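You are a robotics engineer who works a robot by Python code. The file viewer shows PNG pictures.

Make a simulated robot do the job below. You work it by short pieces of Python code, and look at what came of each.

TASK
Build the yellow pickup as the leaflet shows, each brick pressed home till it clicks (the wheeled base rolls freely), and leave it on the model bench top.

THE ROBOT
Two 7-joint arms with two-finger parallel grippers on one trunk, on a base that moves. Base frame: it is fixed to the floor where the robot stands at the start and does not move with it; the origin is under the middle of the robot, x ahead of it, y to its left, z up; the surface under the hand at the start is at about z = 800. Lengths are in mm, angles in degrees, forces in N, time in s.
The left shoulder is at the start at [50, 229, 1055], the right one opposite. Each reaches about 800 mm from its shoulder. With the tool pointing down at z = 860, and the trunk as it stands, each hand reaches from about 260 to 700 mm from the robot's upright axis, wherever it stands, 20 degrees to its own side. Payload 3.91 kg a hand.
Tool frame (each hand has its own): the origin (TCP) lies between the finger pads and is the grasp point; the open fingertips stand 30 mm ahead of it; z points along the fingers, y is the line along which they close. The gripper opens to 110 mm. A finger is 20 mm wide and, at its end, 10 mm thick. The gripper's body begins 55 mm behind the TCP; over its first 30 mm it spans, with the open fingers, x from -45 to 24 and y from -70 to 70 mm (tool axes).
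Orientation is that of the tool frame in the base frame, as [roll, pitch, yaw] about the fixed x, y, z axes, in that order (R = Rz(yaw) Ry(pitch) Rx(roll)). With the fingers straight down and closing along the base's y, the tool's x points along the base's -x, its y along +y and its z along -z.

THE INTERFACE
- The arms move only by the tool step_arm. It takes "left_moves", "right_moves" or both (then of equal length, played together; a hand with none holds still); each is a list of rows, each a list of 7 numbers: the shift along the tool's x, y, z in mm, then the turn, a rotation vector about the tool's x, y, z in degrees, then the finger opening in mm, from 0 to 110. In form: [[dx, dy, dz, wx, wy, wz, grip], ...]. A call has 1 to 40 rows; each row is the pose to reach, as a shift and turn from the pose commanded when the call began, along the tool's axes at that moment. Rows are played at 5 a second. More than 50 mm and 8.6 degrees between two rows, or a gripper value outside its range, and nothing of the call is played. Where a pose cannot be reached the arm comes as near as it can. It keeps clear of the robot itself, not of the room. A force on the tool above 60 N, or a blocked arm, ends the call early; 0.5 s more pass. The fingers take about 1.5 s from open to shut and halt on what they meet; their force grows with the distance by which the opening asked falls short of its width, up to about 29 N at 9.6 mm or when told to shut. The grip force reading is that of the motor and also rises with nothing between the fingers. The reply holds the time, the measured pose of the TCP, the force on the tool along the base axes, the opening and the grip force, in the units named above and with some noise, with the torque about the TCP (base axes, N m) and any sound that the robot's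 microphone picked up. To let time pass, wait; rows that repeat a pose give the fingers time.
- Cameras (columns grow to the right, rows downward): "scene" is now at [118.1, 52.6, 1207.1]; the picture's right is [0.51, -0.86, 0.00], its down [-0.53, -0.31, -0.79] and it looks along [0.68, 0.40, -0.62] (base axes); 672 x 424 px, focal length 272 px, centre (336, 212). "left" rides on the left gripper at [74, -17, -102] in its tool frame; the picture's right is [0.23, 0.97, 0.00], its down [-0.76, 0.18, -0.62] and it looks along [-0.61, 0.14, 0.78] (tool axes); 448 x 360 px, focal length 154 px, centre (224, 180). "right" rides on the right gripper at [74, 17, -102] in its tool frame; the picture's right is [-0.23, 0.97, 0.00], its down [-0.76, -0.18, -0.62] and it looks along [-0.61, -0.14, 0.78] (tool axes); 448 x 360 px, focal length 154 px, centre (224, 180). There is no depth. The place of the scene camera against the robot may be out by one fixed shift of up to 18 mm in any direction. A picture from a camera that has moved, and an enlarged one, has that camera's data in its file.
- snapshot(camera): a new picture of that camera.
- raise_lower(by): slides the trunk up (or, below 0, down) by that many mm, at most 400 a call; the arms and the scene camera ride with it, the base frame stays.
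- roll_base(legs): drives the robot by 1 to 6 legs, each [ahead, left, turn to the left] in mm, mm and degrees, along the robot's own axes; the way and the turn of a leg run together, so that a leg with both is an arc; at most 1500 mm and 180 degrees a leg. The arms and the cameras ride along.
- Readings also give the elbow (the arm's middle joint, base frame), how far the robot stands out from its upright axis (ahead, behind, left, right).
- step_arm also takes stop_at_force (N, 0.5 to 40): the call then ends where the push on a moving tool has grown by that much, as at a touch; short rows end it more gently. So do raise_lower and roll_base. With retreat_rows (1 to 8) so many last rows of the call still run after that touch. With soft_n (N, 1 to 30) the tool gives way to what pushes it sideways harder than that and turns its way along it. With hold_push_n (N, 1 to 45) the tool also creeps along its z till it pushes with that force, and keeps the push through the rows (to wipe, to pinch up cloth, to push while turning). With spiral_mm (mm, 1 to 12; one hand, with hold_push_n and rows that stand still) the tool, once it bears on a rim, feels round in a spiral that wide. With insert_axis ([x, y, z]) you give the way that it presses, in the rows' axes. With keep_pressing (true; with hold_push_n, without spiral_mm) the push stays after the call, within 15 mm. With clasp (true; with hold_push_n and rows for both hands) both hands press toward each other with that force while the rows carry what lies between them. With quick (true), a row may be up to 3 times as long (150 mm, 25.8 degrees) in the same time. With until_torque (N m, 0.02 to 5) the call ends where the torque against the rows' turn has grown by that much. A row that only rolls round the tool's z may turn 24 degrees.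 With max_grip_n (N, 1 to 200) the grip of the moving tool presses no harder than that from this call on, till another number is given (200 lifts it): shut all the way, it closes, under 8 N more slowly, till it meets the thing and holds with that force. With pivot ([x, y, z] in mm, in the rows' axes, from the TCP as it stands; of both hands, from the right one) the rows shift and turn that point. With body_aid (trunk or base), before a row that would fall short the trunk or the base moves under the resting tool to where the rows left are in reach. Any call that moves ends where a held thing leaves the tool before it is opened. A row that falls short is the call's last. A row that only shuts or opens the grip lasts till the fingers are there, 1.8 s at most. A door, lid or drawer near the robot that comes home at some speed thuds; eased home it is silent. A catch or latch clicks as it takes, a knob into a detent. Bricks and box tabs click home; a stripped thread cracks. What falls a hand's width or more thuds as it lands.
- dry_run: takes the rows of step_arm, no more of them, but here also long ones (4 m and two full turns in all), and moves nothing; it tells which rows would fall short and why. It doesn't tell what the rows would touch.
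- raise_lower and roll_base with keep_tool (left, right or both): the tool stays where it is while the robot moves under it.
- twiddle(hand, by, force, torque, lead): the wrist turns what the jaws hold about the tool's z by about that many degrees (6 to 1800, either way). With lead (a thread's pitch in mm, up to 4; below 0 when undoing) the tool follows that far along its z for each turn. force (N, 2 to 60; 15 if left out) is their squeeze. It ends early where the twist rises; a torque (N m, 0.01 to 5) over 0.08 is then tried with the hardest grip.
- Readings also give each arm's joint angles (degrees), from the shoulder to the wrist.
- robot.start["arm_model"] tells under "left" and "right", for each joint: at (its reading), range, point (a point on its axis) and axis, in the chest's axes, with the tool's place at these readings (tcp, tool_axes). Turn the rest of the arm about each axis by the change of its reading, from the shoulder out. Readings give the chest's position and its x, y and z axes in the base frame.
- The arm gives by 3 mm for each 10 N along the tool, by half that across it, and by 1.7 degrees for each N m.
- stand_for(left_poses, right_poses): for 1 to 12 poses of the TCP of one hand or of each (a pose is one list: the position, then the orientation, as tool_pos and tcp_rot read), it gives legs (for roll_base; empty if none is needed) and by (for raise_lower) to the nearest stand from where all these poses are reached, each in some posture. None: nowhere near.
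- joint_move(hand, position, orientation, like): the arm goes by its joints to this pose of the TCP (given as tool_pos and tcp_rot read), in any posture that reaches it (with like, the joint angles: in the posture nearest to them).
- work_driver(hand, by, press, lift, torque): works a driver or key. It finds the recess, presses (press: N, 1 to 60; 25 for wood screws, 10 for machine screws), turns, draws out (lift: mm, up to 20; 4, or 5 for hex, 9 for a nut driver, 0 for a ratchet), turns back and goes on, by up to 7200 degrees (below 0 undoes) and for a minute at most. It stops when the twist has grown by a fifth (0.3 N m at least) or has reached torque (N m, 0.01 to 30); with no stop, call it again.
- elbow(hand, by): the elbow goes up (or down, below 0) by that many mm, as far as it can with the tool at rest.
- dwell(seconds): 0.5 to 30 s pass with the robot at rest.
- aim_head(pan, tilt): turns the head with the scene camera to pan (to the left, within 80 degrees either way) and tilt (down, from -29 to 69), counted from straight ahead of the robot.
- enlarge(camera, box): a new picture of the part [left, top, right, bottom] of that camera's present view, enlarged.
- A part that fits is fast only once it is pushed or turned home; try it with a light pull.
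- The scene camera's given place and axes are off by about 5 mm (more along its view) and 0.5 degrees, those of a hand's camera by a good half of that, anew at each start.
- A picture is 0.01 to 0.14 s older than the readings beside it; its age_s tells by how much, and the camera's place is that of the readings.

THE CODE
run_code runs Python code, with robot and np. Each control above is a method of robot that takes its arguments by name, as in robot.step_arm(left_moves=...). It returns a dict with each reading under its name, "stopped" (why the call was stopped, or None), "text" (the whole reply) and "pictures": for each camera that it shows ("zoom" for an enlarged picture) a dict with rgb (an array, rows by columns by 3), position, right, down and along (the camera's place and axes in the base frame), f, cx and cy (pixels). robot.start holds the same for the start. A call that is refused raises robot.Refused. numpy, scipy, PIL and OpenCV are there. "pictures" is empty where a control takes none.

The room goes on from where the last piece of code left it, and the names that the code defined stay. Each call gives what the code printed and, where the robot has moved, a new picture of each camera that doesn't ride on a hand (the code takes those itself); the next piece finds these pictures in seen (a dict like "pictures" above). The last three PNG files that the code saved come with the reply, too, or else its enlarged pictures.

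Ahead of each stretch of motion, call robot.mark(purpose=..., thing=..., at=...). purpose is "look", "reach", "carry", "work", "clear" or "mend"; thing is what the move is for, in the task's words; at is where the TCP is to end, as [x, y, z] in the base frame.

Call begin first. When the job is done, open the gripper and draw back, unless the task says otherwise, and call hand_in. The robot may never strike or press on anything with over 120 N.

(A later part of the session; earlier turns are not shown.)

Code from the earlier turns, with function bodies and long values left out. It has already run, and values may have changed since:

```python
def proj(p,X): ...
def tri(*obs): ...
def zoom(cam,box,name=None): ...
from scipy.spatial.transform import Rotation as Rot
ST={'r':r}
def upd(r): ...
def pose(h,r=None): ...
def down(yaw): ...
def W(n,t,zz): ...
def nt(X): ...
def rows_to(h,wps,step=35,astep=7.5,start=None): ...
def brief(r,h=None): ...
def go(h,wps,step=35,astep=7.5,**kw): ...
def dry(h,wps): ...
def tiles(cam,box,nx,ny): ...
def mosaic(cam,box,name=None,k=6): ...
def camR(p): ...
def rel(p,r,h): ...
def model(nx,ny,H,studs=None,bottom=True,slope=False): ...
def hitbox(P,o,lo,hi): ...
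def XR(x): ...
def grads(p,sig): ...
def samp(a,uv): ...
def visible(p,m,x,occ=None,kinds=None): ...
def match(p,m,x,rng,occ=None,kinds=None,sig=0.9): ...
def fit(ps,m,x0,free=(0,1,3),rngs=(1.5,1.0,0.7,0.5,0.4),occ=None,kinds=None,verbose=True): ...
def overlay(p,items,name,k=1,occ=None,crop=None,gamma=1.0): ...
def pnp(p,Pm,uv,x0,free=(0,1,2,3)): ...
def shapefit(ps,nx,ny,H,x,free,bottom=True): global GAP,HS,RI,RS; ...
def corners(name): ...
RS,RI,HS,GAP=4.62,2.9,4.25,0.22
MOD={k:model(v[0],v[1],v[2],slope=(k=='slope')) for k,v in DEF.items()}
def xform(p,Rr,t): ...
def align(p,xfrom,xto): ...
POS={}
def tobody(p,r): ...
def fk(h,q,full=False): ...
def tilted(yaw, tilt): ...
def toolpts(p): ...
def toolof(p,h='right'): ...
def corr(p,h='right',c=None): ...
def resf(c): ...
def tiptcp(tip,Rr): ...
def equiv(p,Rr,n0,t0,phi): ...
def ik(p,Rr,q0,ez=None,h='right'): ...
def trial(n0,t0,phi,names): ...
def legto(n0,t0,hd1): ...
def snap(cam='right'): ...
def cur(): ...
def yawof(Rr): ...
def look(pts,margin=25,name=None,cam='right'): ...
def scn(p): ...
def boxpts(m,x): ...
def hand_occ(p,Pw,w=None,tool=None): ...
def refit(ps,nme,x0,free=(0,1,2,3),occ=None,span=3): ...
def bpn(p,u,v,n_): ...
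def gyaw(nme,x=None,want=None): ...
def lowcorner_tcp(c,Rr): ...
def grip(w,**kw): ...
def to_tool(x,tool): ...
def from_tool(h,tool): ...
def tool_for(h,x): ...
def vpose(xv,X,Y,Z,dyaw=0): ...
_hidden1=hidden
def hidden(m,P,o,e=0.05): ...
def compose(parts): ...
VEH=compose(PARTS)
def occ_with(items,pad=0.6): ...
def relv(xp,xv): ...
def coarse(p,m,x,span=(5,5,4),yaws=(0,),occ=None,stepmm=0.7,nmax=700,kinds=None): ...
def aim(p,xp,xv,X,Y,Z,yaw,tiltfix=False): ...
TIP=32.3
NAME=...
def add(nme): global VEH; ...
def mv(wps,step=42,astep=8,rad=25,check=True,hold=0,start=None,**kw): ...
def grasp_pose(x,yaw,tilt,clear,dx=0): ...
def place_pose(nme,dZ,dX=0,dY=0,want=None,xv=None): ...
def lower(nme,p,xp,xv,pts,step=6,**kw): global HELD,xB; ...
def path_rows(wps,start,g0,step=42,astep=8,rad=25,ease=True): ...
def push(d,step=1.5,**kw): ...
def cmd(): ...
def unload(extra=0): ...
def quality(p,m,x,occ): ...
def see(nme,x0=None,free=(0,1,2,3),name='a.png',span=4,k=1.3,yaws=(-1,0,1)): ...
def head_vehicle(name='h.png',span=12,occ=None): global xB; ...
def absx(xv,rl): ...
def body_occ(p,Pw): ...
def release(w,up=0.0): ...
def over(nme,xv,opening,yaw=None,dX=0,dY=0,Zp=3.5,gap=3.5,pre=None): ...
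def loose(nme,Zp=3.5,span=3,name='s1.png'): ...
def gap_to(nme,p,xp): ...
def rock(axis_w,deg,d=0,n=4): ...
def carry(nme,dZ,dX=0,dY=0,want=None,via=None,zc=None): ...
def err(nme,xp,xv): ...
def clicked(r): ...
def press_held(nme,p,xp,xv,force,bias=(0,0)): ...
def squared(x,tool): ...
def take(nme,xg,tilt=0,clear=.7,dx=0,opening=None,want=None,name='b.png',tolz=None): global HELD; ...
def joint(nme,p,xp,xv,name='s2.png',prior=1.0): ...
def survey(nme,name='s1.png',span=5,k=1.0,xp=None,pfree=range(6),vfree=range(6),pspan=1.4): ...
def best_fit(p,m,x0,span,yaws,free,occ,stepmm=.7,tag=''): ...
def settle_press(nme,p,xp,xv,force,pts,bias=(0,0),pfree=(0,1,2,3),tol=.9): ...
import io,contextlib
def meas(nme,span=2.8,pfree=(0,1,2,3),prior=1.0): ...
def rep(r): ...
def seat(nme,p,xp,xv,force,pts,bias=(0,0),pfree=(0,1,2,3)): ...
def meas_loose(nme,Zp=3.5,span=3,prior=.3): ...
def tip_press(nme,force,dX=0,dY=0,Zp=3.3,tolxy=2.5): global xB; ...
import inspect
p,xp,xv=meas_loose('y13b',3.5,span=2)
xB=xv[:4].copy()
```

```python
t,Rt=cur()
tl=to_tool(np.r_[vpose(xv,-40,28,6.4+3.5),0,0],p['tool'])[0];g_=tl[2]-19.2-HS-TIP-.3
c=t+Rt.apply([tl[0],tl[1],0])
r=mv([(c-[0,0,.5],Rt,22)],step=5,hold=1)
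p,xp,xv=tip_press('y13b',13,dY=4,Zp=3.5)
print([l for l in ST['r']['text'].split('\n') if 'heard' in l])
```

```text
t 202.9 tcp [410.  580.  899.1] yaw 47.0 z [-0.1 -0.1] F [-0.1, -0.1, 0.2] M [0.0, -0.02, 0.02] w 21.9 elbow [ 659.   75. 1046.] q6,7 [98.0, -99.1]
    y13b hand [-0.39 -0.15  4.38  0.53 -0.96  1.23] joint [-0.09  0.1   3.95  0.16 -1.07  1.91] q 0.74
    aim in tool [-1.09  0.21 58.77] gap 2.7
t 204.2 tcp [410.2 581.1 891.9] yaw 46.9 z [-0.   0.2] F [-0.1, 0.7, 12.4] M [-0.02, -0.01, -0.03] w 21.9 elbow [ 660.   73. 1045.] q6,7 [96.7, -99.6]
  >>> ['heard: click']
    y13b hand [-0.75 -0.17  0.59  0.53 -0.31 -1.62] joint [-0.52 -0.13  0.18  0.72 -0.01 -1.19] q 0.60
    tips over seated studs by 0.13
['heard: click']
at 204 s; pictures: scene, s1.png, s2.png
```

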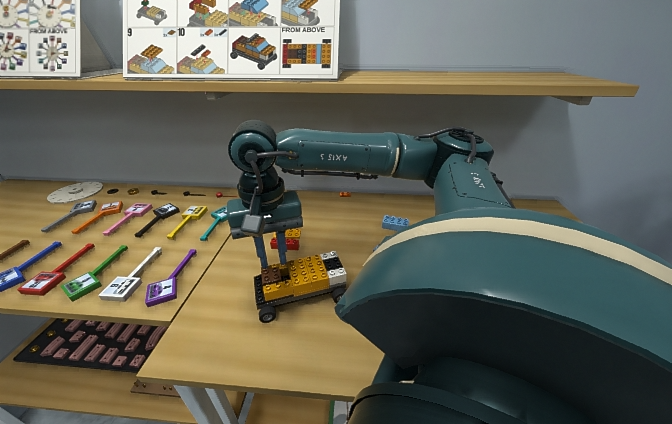

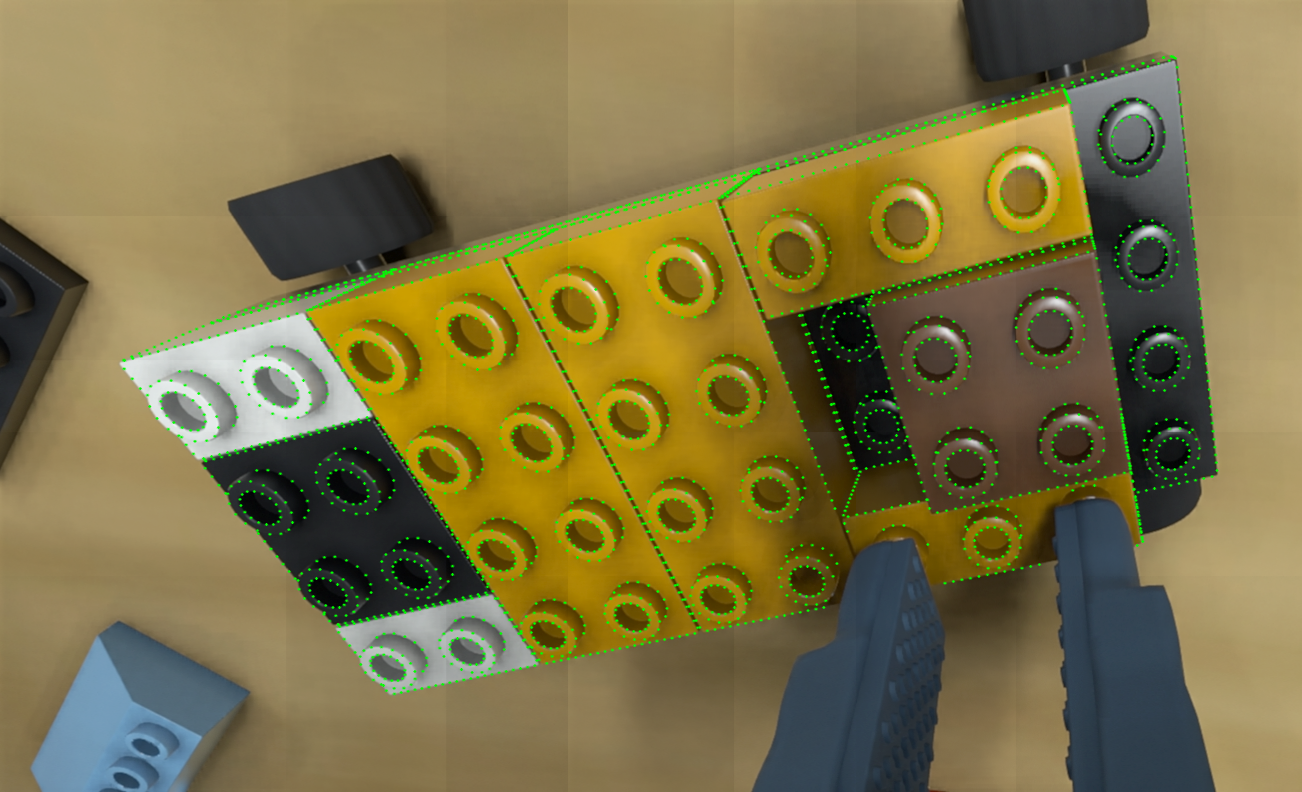

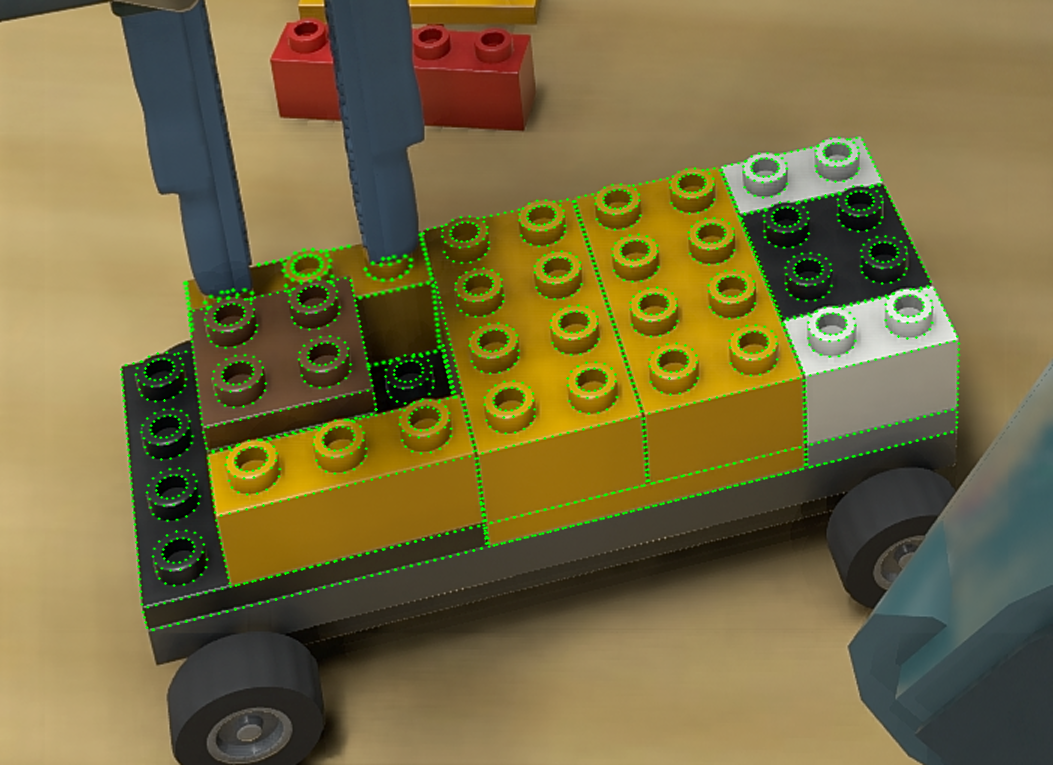

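```python
add('y13b');xB=xv[:4].copy();print(xB)
sq=look(boxpts(VEH,xB),260,None,'scene');sq['handtool']=cur();sq['w']=22
xs=ST['xs'];print(xs)
from PIL import Image,ImageDraw
im=Image.fromarray(np.clip(sq['rgb'],0,255).astype('uint8'));d=ImageDraw.Draw(im)
t_,R_=XR(xs)
for X in (-72,-64,-56,-48,48,56,64,72):
    for Y in (-32,-44,-52):
        P=R_.apply(np.array([[X,Y,-20],[X,Y,0.]]))+t_;uv=proj(sq,P)
        if Y==-52: d.line([tuple(uv[0]),tuple(uv[1])],fill=(0,255,0));d.text(tuple(uv[0]),str(X),fill=(255,255,255))
im.save('h.png');print(im.size)
ph=look(boxpts(VEH,xB),120);im=Image.fromarray(np.clip(ph['rgb'],0,255).astype('uint8'));d=ImageDraw.Draw(im)
t_,R_=XR(xv)
for X in (-72,-64,-56,-48,48,56,64,72):
    P=R_.apply(np.array([[X,-32,-3.],[X,-56,-3.]]))+t_;uv=proj(ph,P);d.line([tuple(uv[0]),tuple(uv[1])],fill=(0,255,0));d.text(tuple(uv[1]),str(X),fill=(255,255,255))
im.save('h2.png')
```

```text
[419.85 533.27 816.55 -42.91]
[418.81 531.39 816.06 -43.05  -0.05   0.01]
(1104, 912)
at 204 s; pictures: h.png, h2.png
```

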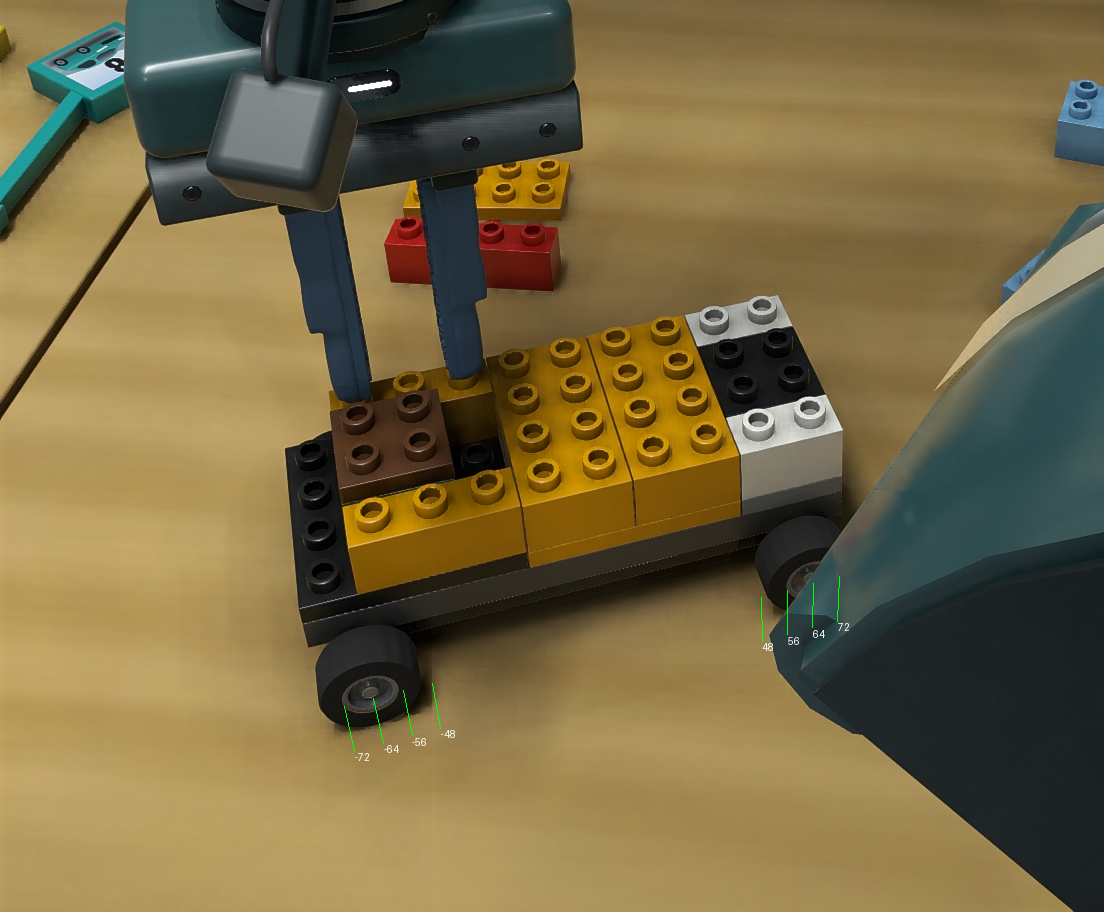

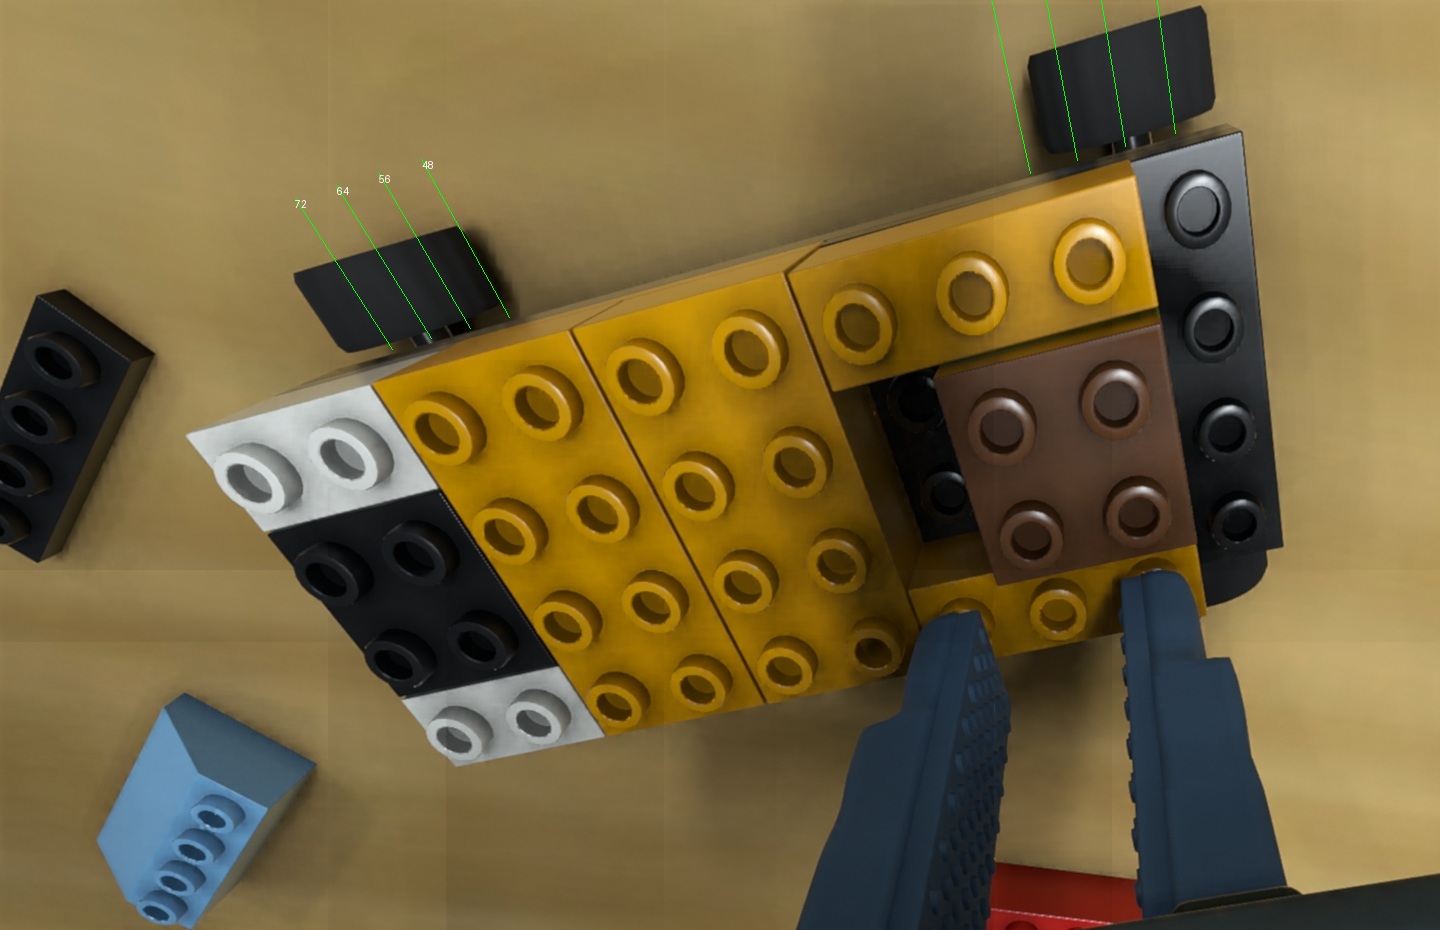

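```python
n='red';yw=gyaw(n);g,Rg=grasp_pose(np.r_[POS[n][:2],797],yw,0,4,-3.5)
print(yw,nt(g))
t,Rt=cur();Rm=lambda s:Rt*Rot.from_rotvec((Rt.inv()*Rg).as_rotvec()*s)
robot.mark(purpose='reach',thing=NAME[n],at=g.tolist())
mv([(t+[0,0,14],Rt,22),(W(668,374,903),Rm(.55),60),(g+[0,0,26],Rg,78)],rad=10,step=30,hold=1)
xg,pg=see(n)
```

```text
24.214610659590136 [722.5  380.96 833.3 ]
t 206.8 tcp [508.6 639.6 858.4] yaw 24.1 z [-0.  -0.6] F [-0.4, -0.5, 0.1] M [-0.01, -0.06, 0.01] w 78.0 elbow [ 663.   91. 1038.] q6,7 [92.4, -98.2]
red fit [512.26 641.22 797.58 -65.7 ] q [0.65 0.65 0.66]
at 207 s; pictures: scene, a.png
```

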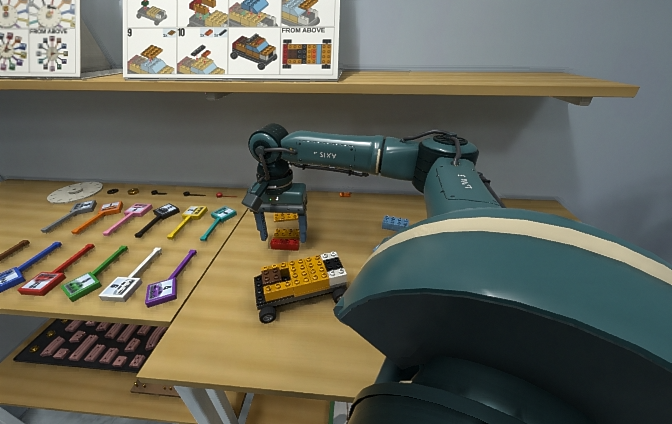

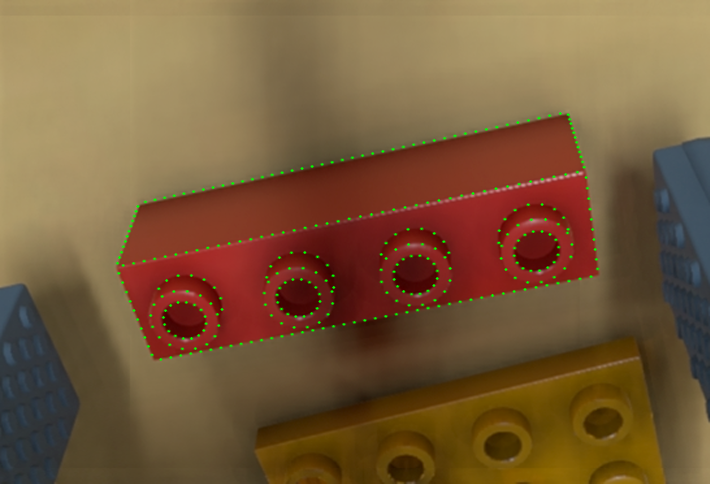

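```python
x3=take('red',xg,clear=3,dx=-3.5,opening=75)
tg,Rp=place_pose('red',30,-4,0,xB[3]);print(nt(tg),nt(cur()[0]))
```

```text
t 207.9 tcp [510.6 639.  834. ] yaw 24.7 z [-0.   0.3] F [-0.1, 0.5, -0.6] M [-0.01, 0.04, 0.01] w 75.2 elbow [ 663.   85. 1037.] q6,7 [87.7, -98.7]
red fit [513.71 641.4  798.09 -65.73] q [0.64 0.65 0.64]
before grip: piece in tool [-3.74  0.77 35.9 ] tips above underside 3.57
t 209.0 tcp [510.8 638.9 834. ] yaw 24.6 z [-0.   0.3] F [0.7, -0.8, 0.4] M [0.03, 0.0, 0.0] w 63.2 elbow [ 664.   87. 1035.] q6,7 [87.7, -98.7]
red fit [514.02 640.12 798.48 -65.35   0.     0.25] q [0.65 0.65 0.66]
fit [514.41 640.11 798.41 -65.51   0.85  -0.19] n 286 med 0.045
held [-3.32 -0.36 35.5 ]
[567.6  392.55 901.24] [724.57 379.68 833.97]
at 209 s; pictures: scene, b.png
```

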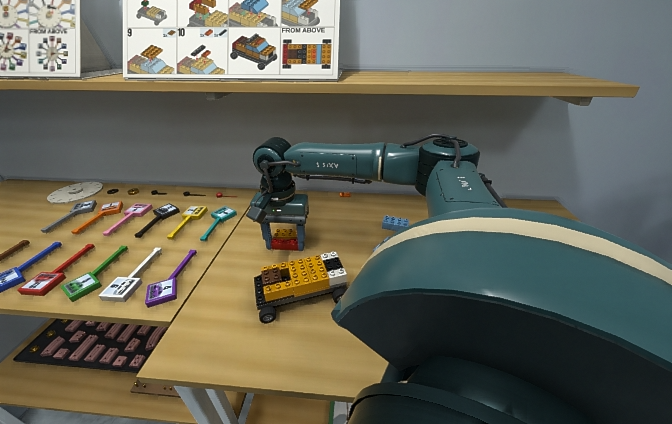

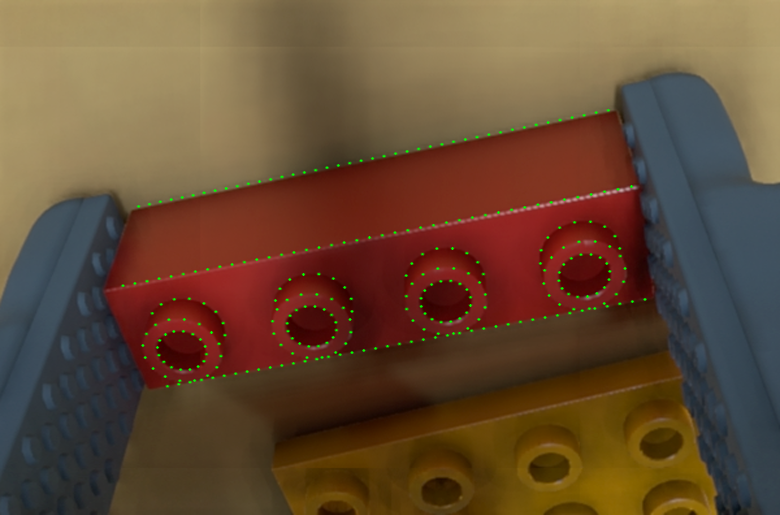

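```python
carry('red',33,-5,0,want=xB[3],via=[(W(716,381,880),.08),(W(655,390,910),.6)])
p,xp,xv=survey('red',span=5,pfree=(0,1,2,3));xp,xv=joint('red',p,xp,xv);print(xv)
```

```text
t 212.1 tcp [360.3 588.5 903.3] yaw -43.1 z [ 0.1 -0.3] F [-0.4, -0.5, -0.2] M [0.01, 0.0, 0.0] w 63.2 elbow [ 667.  119. 1045.] q6,7 [99.0, 0.4]
vehicle fit [420.65 531.06 816.42 -42.82   0.36  -0.02] q [0.48 0.49 0.49]
piece fit [ 362.48  585.92  867.98 -133.04    0.13   -0.14] q [0.66 0.65 0.65]
  in tool [-3.2  -0.36 35.28]
red error [-7.9   1.03 32.33 -0.23  0.12 -0.49]
joint n [280, 860, 28, 2727] in tool [-3.43 -0.38 35.6 ] red error [-7.53  0.98 31.82 -0.18  0.18 -0.43]
[420.5  531.21 816.63 -42.82   0.36   0.01]
at 212 s; pictures: scene, s1.png, s2.png
```

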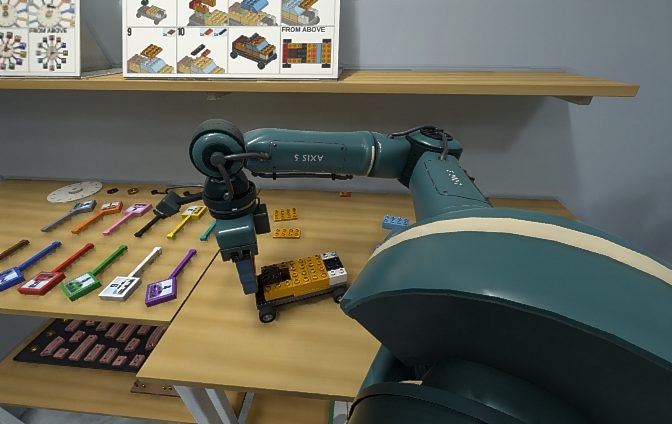

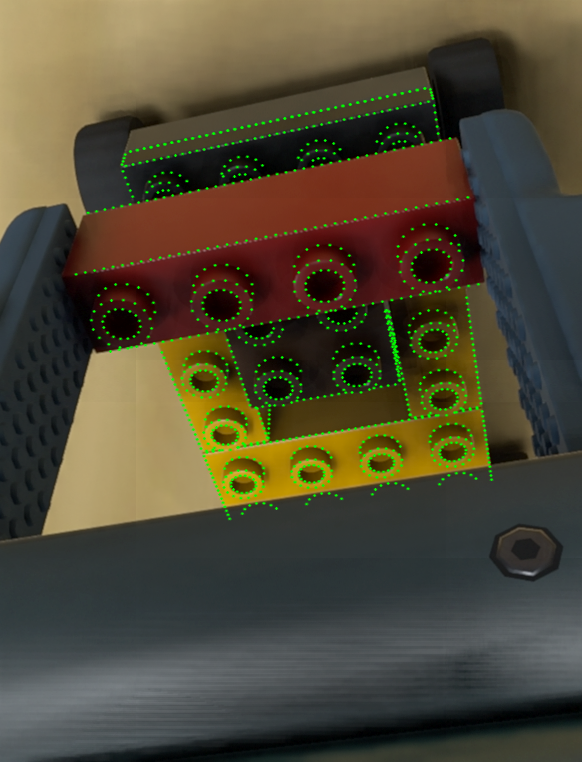

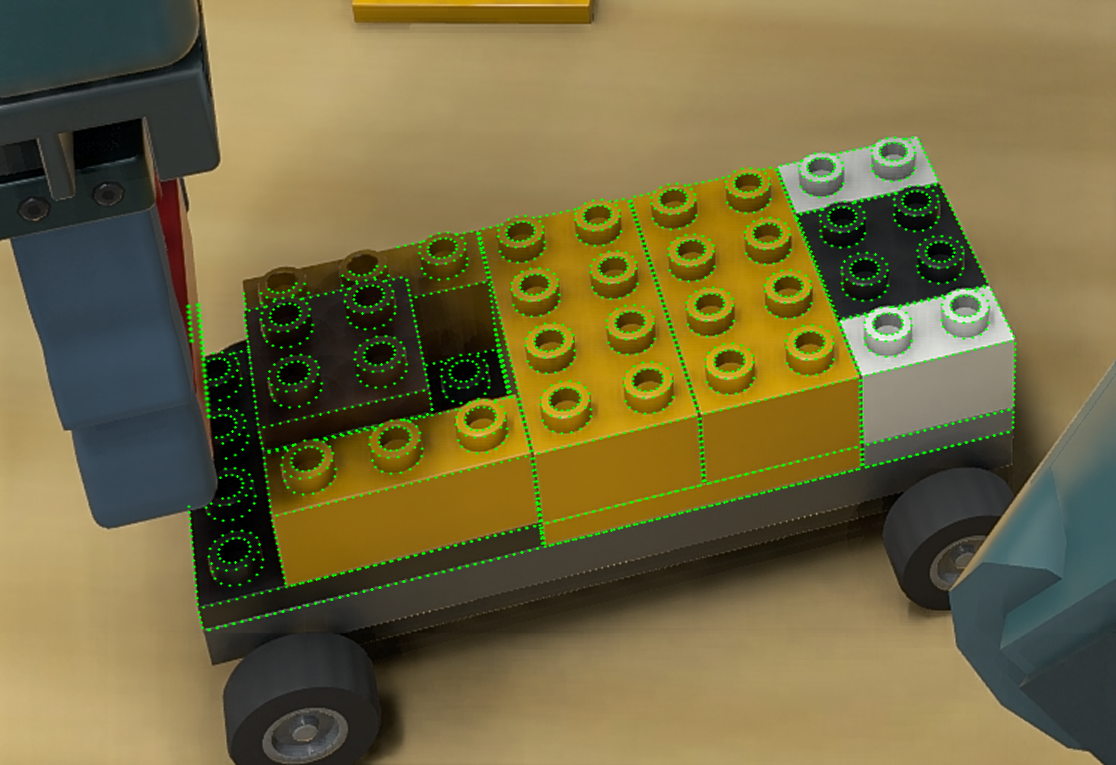

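```python
lower('red',p,xp,xv,[(-2.6,0,22),(-1.5,0,12),(-.8,0,7)],step=7,hold=1)
p,xp,xv=meas('red')
```

```text
t 213.6 tcp [364.  584.8 878.4] yaw -43.0 z [ 0.1 -0.2] F [0.2, -0.8, -0.1] M [-0.03, -0.04, -0.01] w 63.2 elbow [ 665.  105. 1040.] q6,7 [95.5, -0.4]
    red hand [-2.34  0.45  8.34 -0.2 ] joint [-1.92  0.27  7.76 -0.31  0.14 -0.63] q 0.68 in tool [-3.46 -0.44 35.57]
at 214 s; pictures: scene, s1.png, s2.png
```

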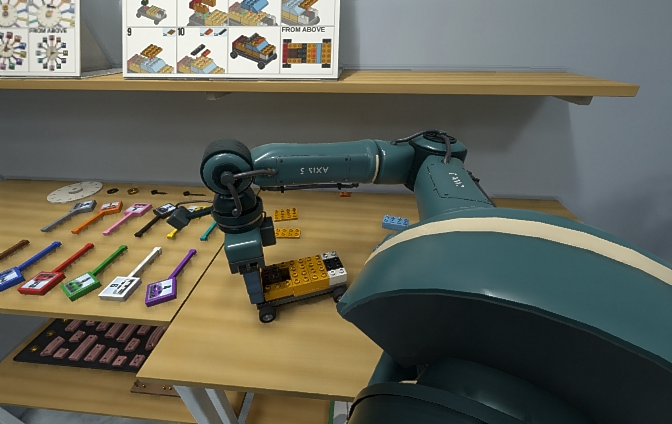

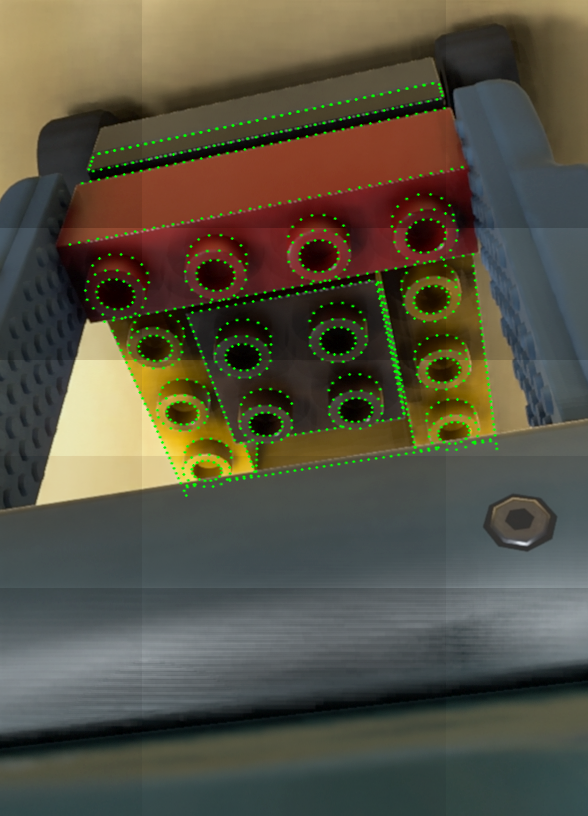

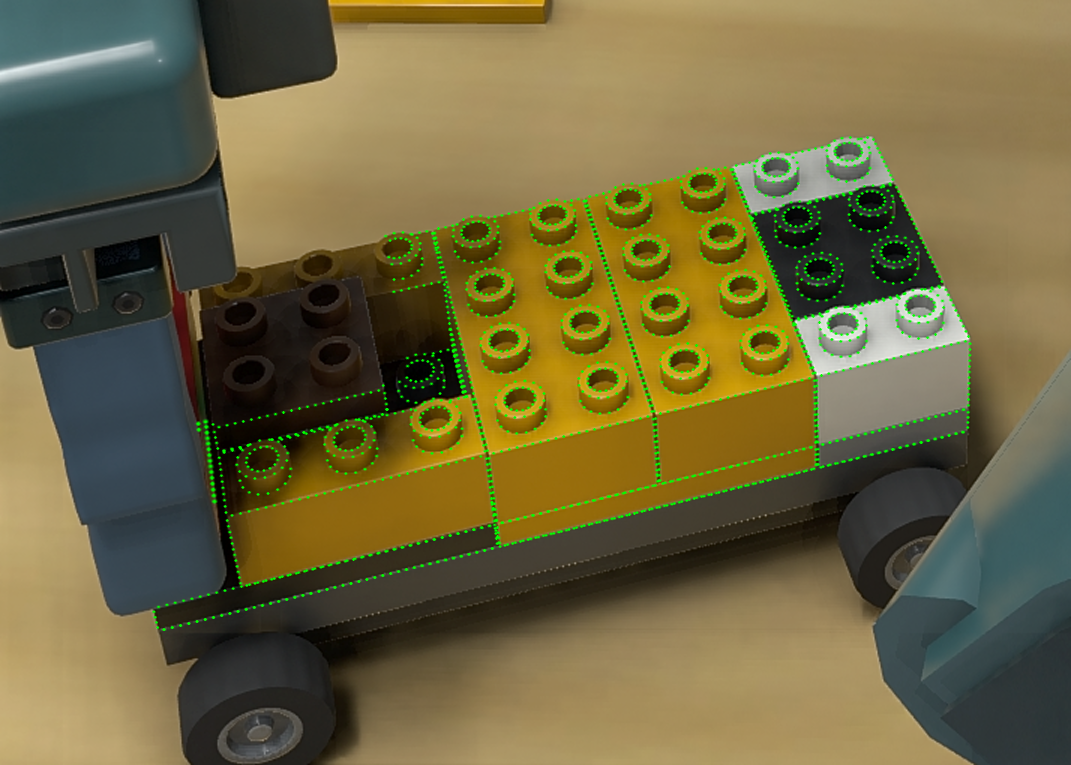

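```python
p,xp,xv=seat('red',p,xp,xv,0,[],bias=(0.1,0))
```

```text
t 214.5 tcp [365.4 582.1 875.9] yaw -42.5 z [ 0.  -0.2] F [0.2, 0.1, -0.2] M [0.0, 0.01, 0.0] w 63.2 elbow [ 664.  105. 1041.] q6,7 [95.2, -1.0]
    red hand [-0.71  0.02  5.85  0.12] joint [-0.7   0.07  5.87  0.21  0.17 -0.48] q 0.72 in tool [-3.14 -0.3  35.08]
t 215.4 tcp [365.9 581.8 876.1] yaw -42.6 z [ 0.1 -0.1] F [-0.2, -0.8, 3.6] M [-0.01, 0.0, -0.05] w 63.2 elbow [ 666.  104. 1042.] q6,7 [94.8, -1.0]
    red hand [-0.59  0.12  3.92  0.01] joint [-0.53  0.1   3.85 -0.02  0.08 -0.45] q 0.71 in tool [-3.22 -0.34 35.22]
at 215 s; pictures: scene, s1.png, s2.png
```

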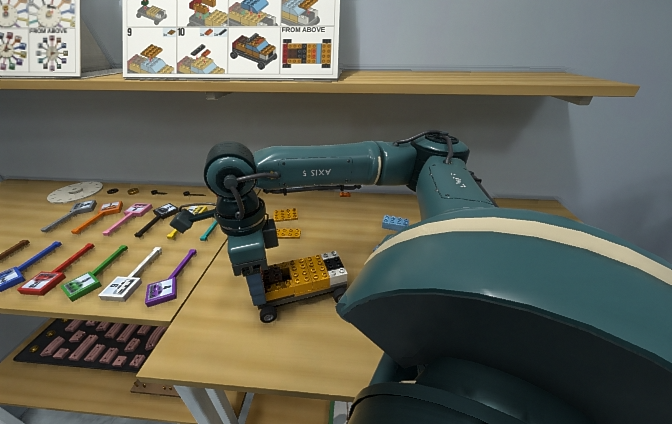

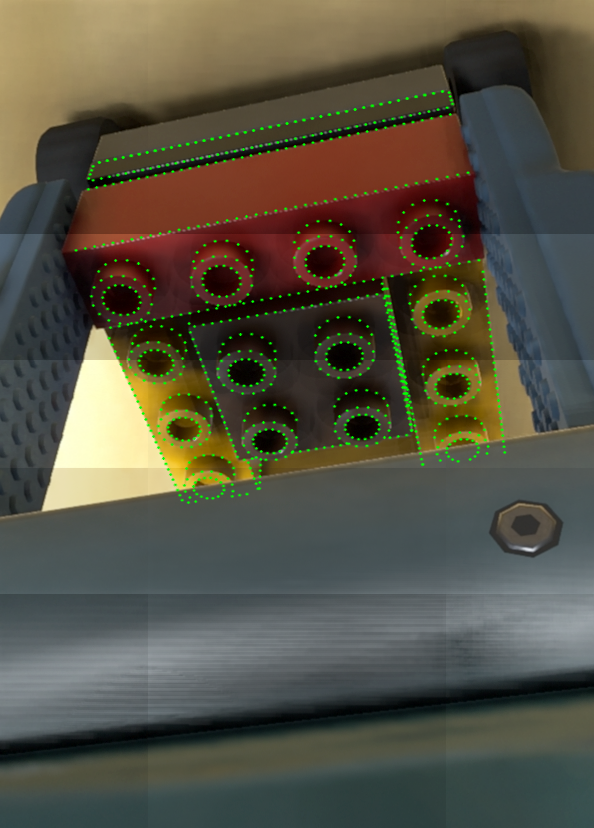

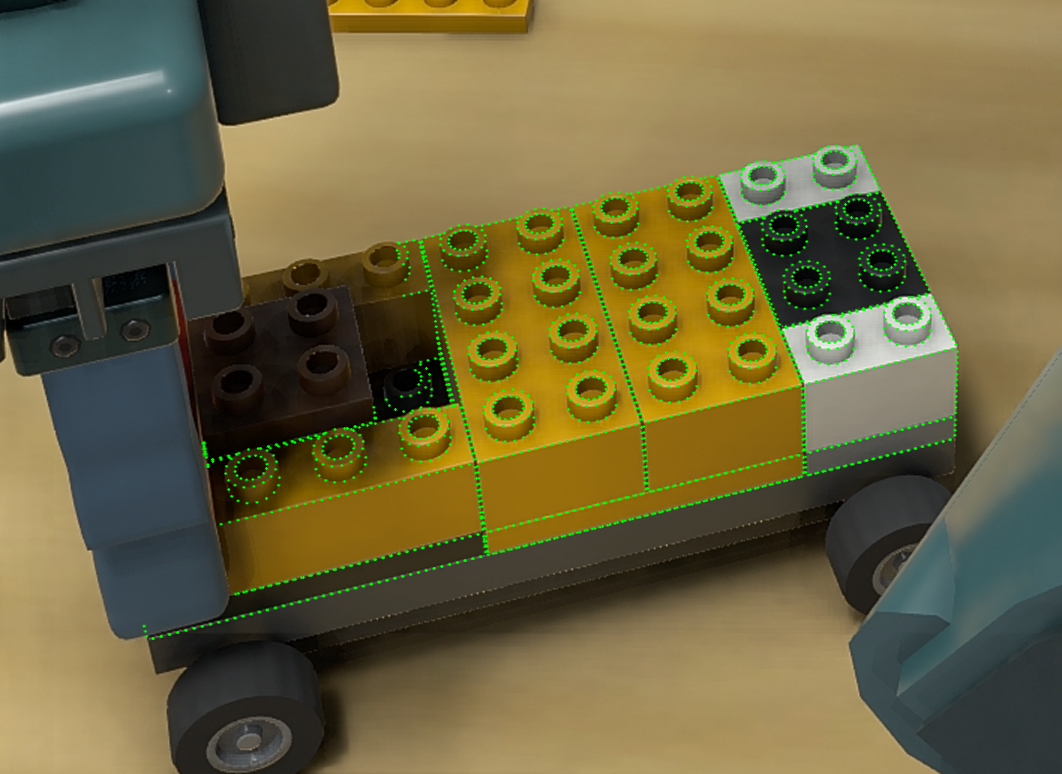

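```python
robot.mark(purpose='work',thing=NAME['red'],at=(cur()[0]-[0,0,3.5]).tolist())
push(3.6+.41*(14-3.6),step=1.8)
p,xp,xv=meas('red',4);print(xv,ST['xs'])
```

```text
t 216.6 tcp [365.6 581.3 872.4] yaw -42.7 z [0.2 0. ] F [-2.4, -1.6, 15.7] M [0.03, -0.13, -0.05] w 63.2 elbow [ 664.  104. 1037.] q6,7 [94.2, -1.1]
  >>> ['heard: click']
    red hand [-0.38  0.07  0.45 -0.06] joint [-0.48  0.13  0.67 -0.04  0.11 -0.31] q 0.62 in tool [-3.19 -0.29 35.06]
[421.37 529.89 817.88 -42.57   0.49  -0.28] [420.14 530.34 815.88 -42.9    0.03   0.02]
at 217 s; pictures: scene, s1.png, s2.png
```

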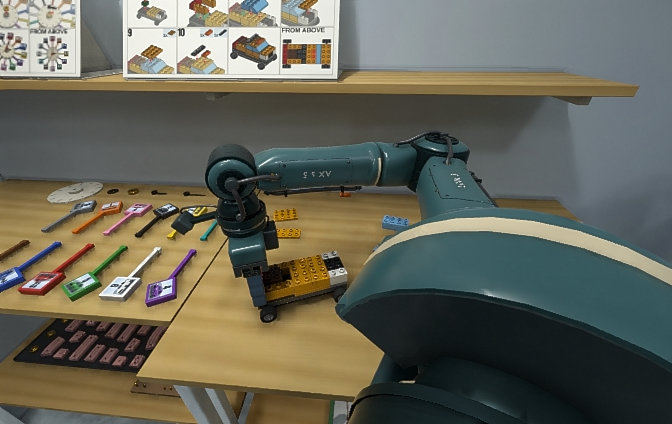

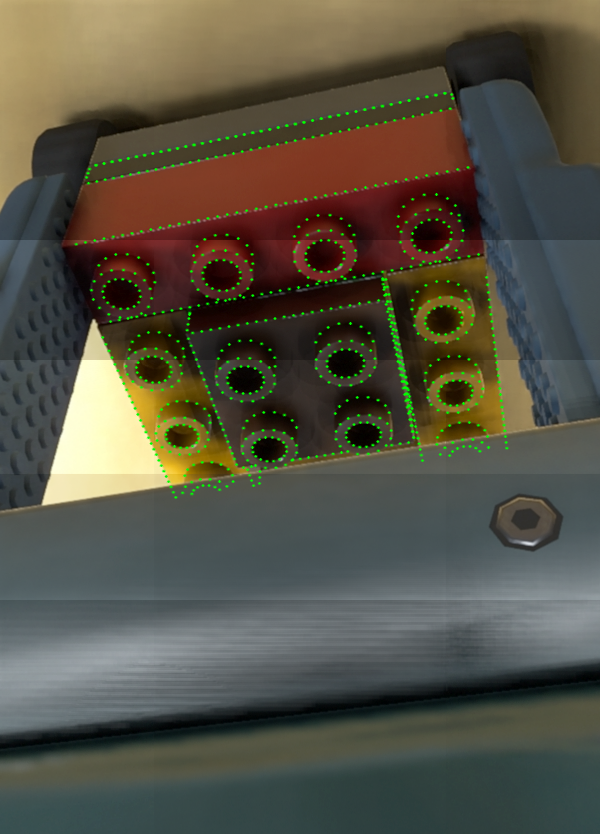

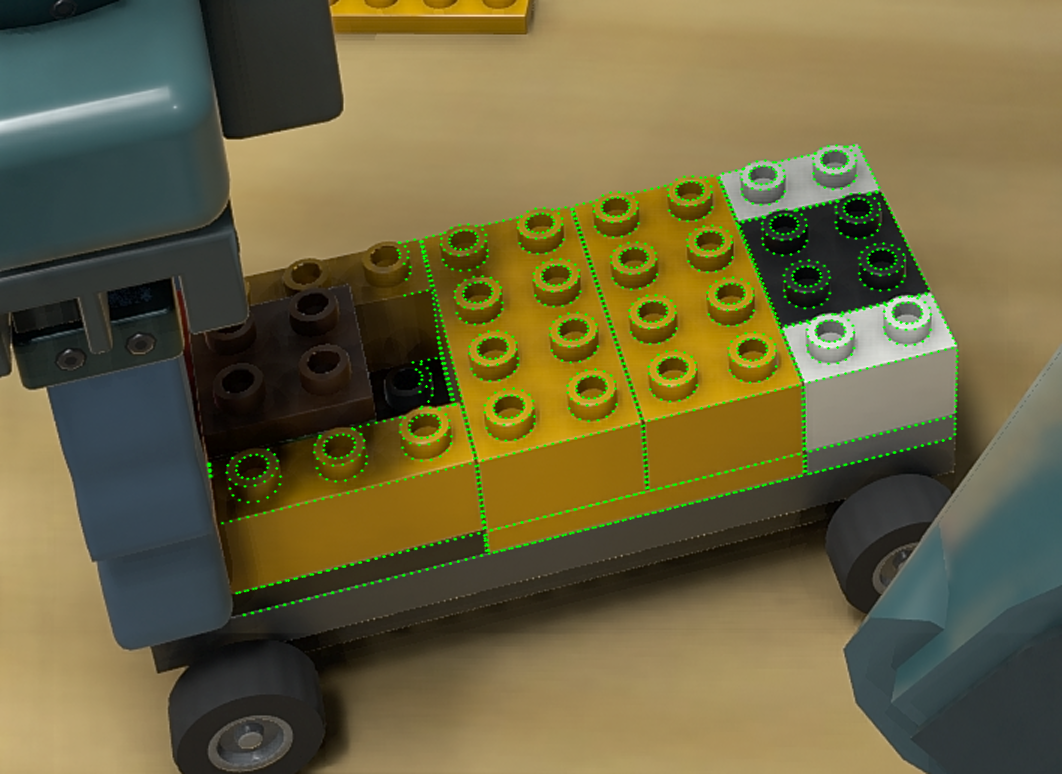

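```python
add('red');xB=xv[:4].copy();xB[2]=817
robot.mark(purpose='clear',thing=NAME['red'],at=(cur()[0]+[0,0,35]).tolist())
release(76)
n='slope';yw=gyaw(n);g,Rg=grasp_pose(np.r_[POS[n][:2],797.3],yw,0,3,-1.5)
print(yw,nt(g))
t,Rt=cur();Rm=lambda s:Rt*Rot.from_rotvec((Rt.inv()*Rg).as_rotvec()*s)
robot.mark(purpose='reach',thing=NAME[n],at=g.tolist())
mv([(t+[0,0,36],Rt,76),(W(640,282,912),Rm(.4),77),(W(708,186,905),Rm(.88),78),(g+[0,0,27],Rg,78)],rad=10,step=40,hold=1)
xg,pg=see(n)
```

```text
t 217.6 tcp [366.7 580.3 871.8] yaw -42.6 z [0.2 0.1] F [-0.3, -1.5, 0.2] M [0.0, 0.0, -0.01] w 76.2 elbow [ 665.  103. 1040.] q6,7 [94.3, -1.0]
-102.04923394874311 [733.34 149.38 832.6 ]
t 220.5 tcp [610.9 432.7 858.8] yaw -102.1 z [-0.3 -0.7] F [-0.2, -0.3, -0.1] M [0.01, 0.0, 0.03] w 77.0 elbow [ 564.  -95. 1074.] q6,7 [85.8, 5.6]
slope fit [ 610.11  430.86  798.19 -102.03] q [0.41 0.41 0.41]
at 221 s; pictures: scene, a.png
```

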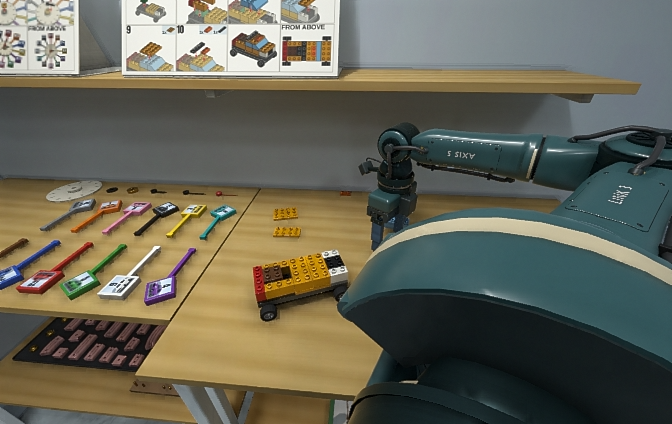

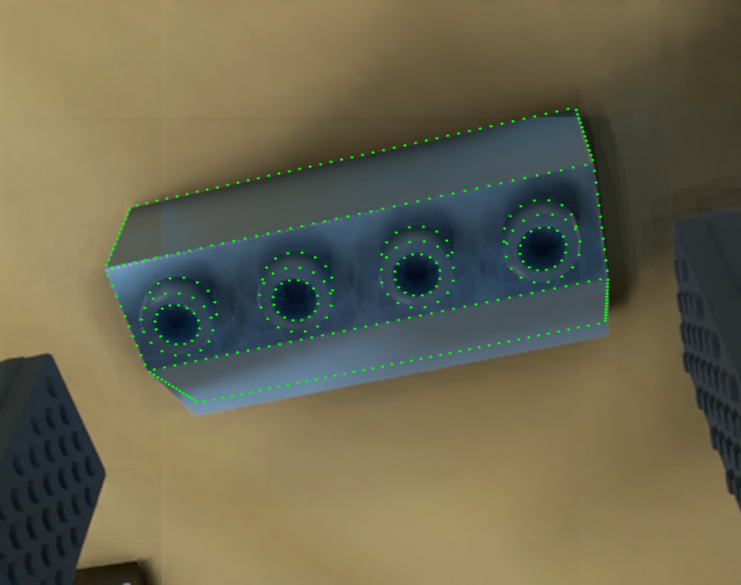

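```python
print(xg,np.array(pg['position']))
```

```text
[ 610.11  430.86  798.19 -102.03] [646.6  502.36 960.57]
at 221 s; pictures: none, as the robot has not moved
```

```python
src=inspect.getsource(model).replace('def model(nx,ny,H,studs=None,bottom=True,slope=False)','def model2(nx,ny,H,lip,studs=None,bottom=True,slope=True)').replace('3.4','lip')
exec(src)
for lip in (3.4,5,5.8,6.4,7,8):
    mm=model2(2,4,19.2,lip)
    with contextlib.redirect_stdout(io.StringIO()):
        x=best_fit(pg,mm,xg,(2.1,2.1,2.1),(0,),(0,1,2,3),hand_occ)
    print(lip,x,round(ST['q'],3))
mm=model2(2,4,19.2,6.4);x=best_fit(pg,mm,xg,(2.1,2.1,2.1),(0,),(0,1,2,3),hand_occ)
overlay(pg,[(mm,x)],'a.png',1.8,occ=hand_occ,gamma=.8);
```

```text
3.4 [ 610.1   430.85  798.17 -102.02] 0.417
5 [ 610.12  430.86  798.22 -102.01] 0.414
5.8 [ 610.11  430.86  798.2  -102.01] 0.428
6.4 [ 610.13  430.88  798.3  -102.03] 0.437
7 [ 610.11  430.85  798.25 -102.06] 0.504
8 [ 610.02  430.73  797.77 -102.05] 0.421
 fit [ 610.13  430.88  798.3  -102.03] q [0.44 0.44 0.43]
at 221 s; pictures: a.png
```

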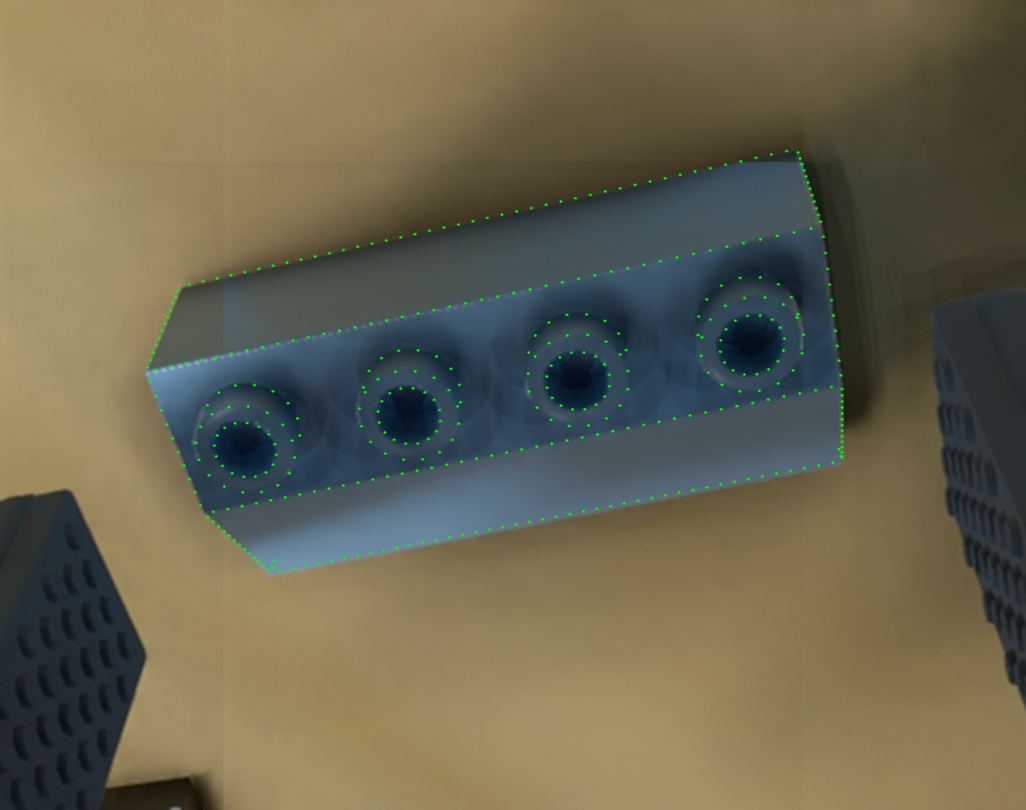

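```python
MOD['slope']=model2(2,4,19.2,7.0)
exec(inspect.getsource(_hidden1).replace('def hidden(','def _hidden1(').replace('3.4','7.0'))
xg,pg=see('slope',xg,span=1.4)
x3=take('slope',xg,clear=3,dx=-1.5,opening=75)
tg,Rp=place_pose('slope',16,0,0,xB[3]);print(nt(tg),nt(cur()[0]),yawof(Rp))
```

```text
slope fit [ 610.1   430.84  798.2  -102.06] q [0.52 0.51 0.52]
t 221.6 tcp [611.2 430.8 834.2] yaw -102.2 z [0.1 0.4] F [0.0, -0.1, 0.0] M [0.03, 0.02, 0.01] w 75.1 elbow [ 563.  -96. 1076.] q6,7 [79.9, 5.6]
slope fit [ 610.31  429.82  798.52 -101.99] q [0.56 0.56 0.56]
before grip: piece in tool [-1.39 -0.66 35.69] tips above underside 3.33
t 222.6 tcp [611.2 430.9 834.3] yaw -102.2 z [0.1 0.4] F [0.8, 1.3, 3.1] M [-0.04, 0.02, -0.01] w 62.7 elbow [ 563.  -96. 1076.] q6,7 [79.8, 5.6]
slope fit [ 610.61  430.03  798.63 -102.17   -0.02   -0.  ] q [0.56 0.55 0.56]
fit [ 610.75  429.97  798.71 -101.85    0.32   -0.3 ] n 350 med 0.045
held [-1.22 -0.39 35.62]
[611.67 287.58 907.03] [732.85 148.87 834.26] -42.56902538327301
at 223 s; pictures: scene, a.png, b.png
```

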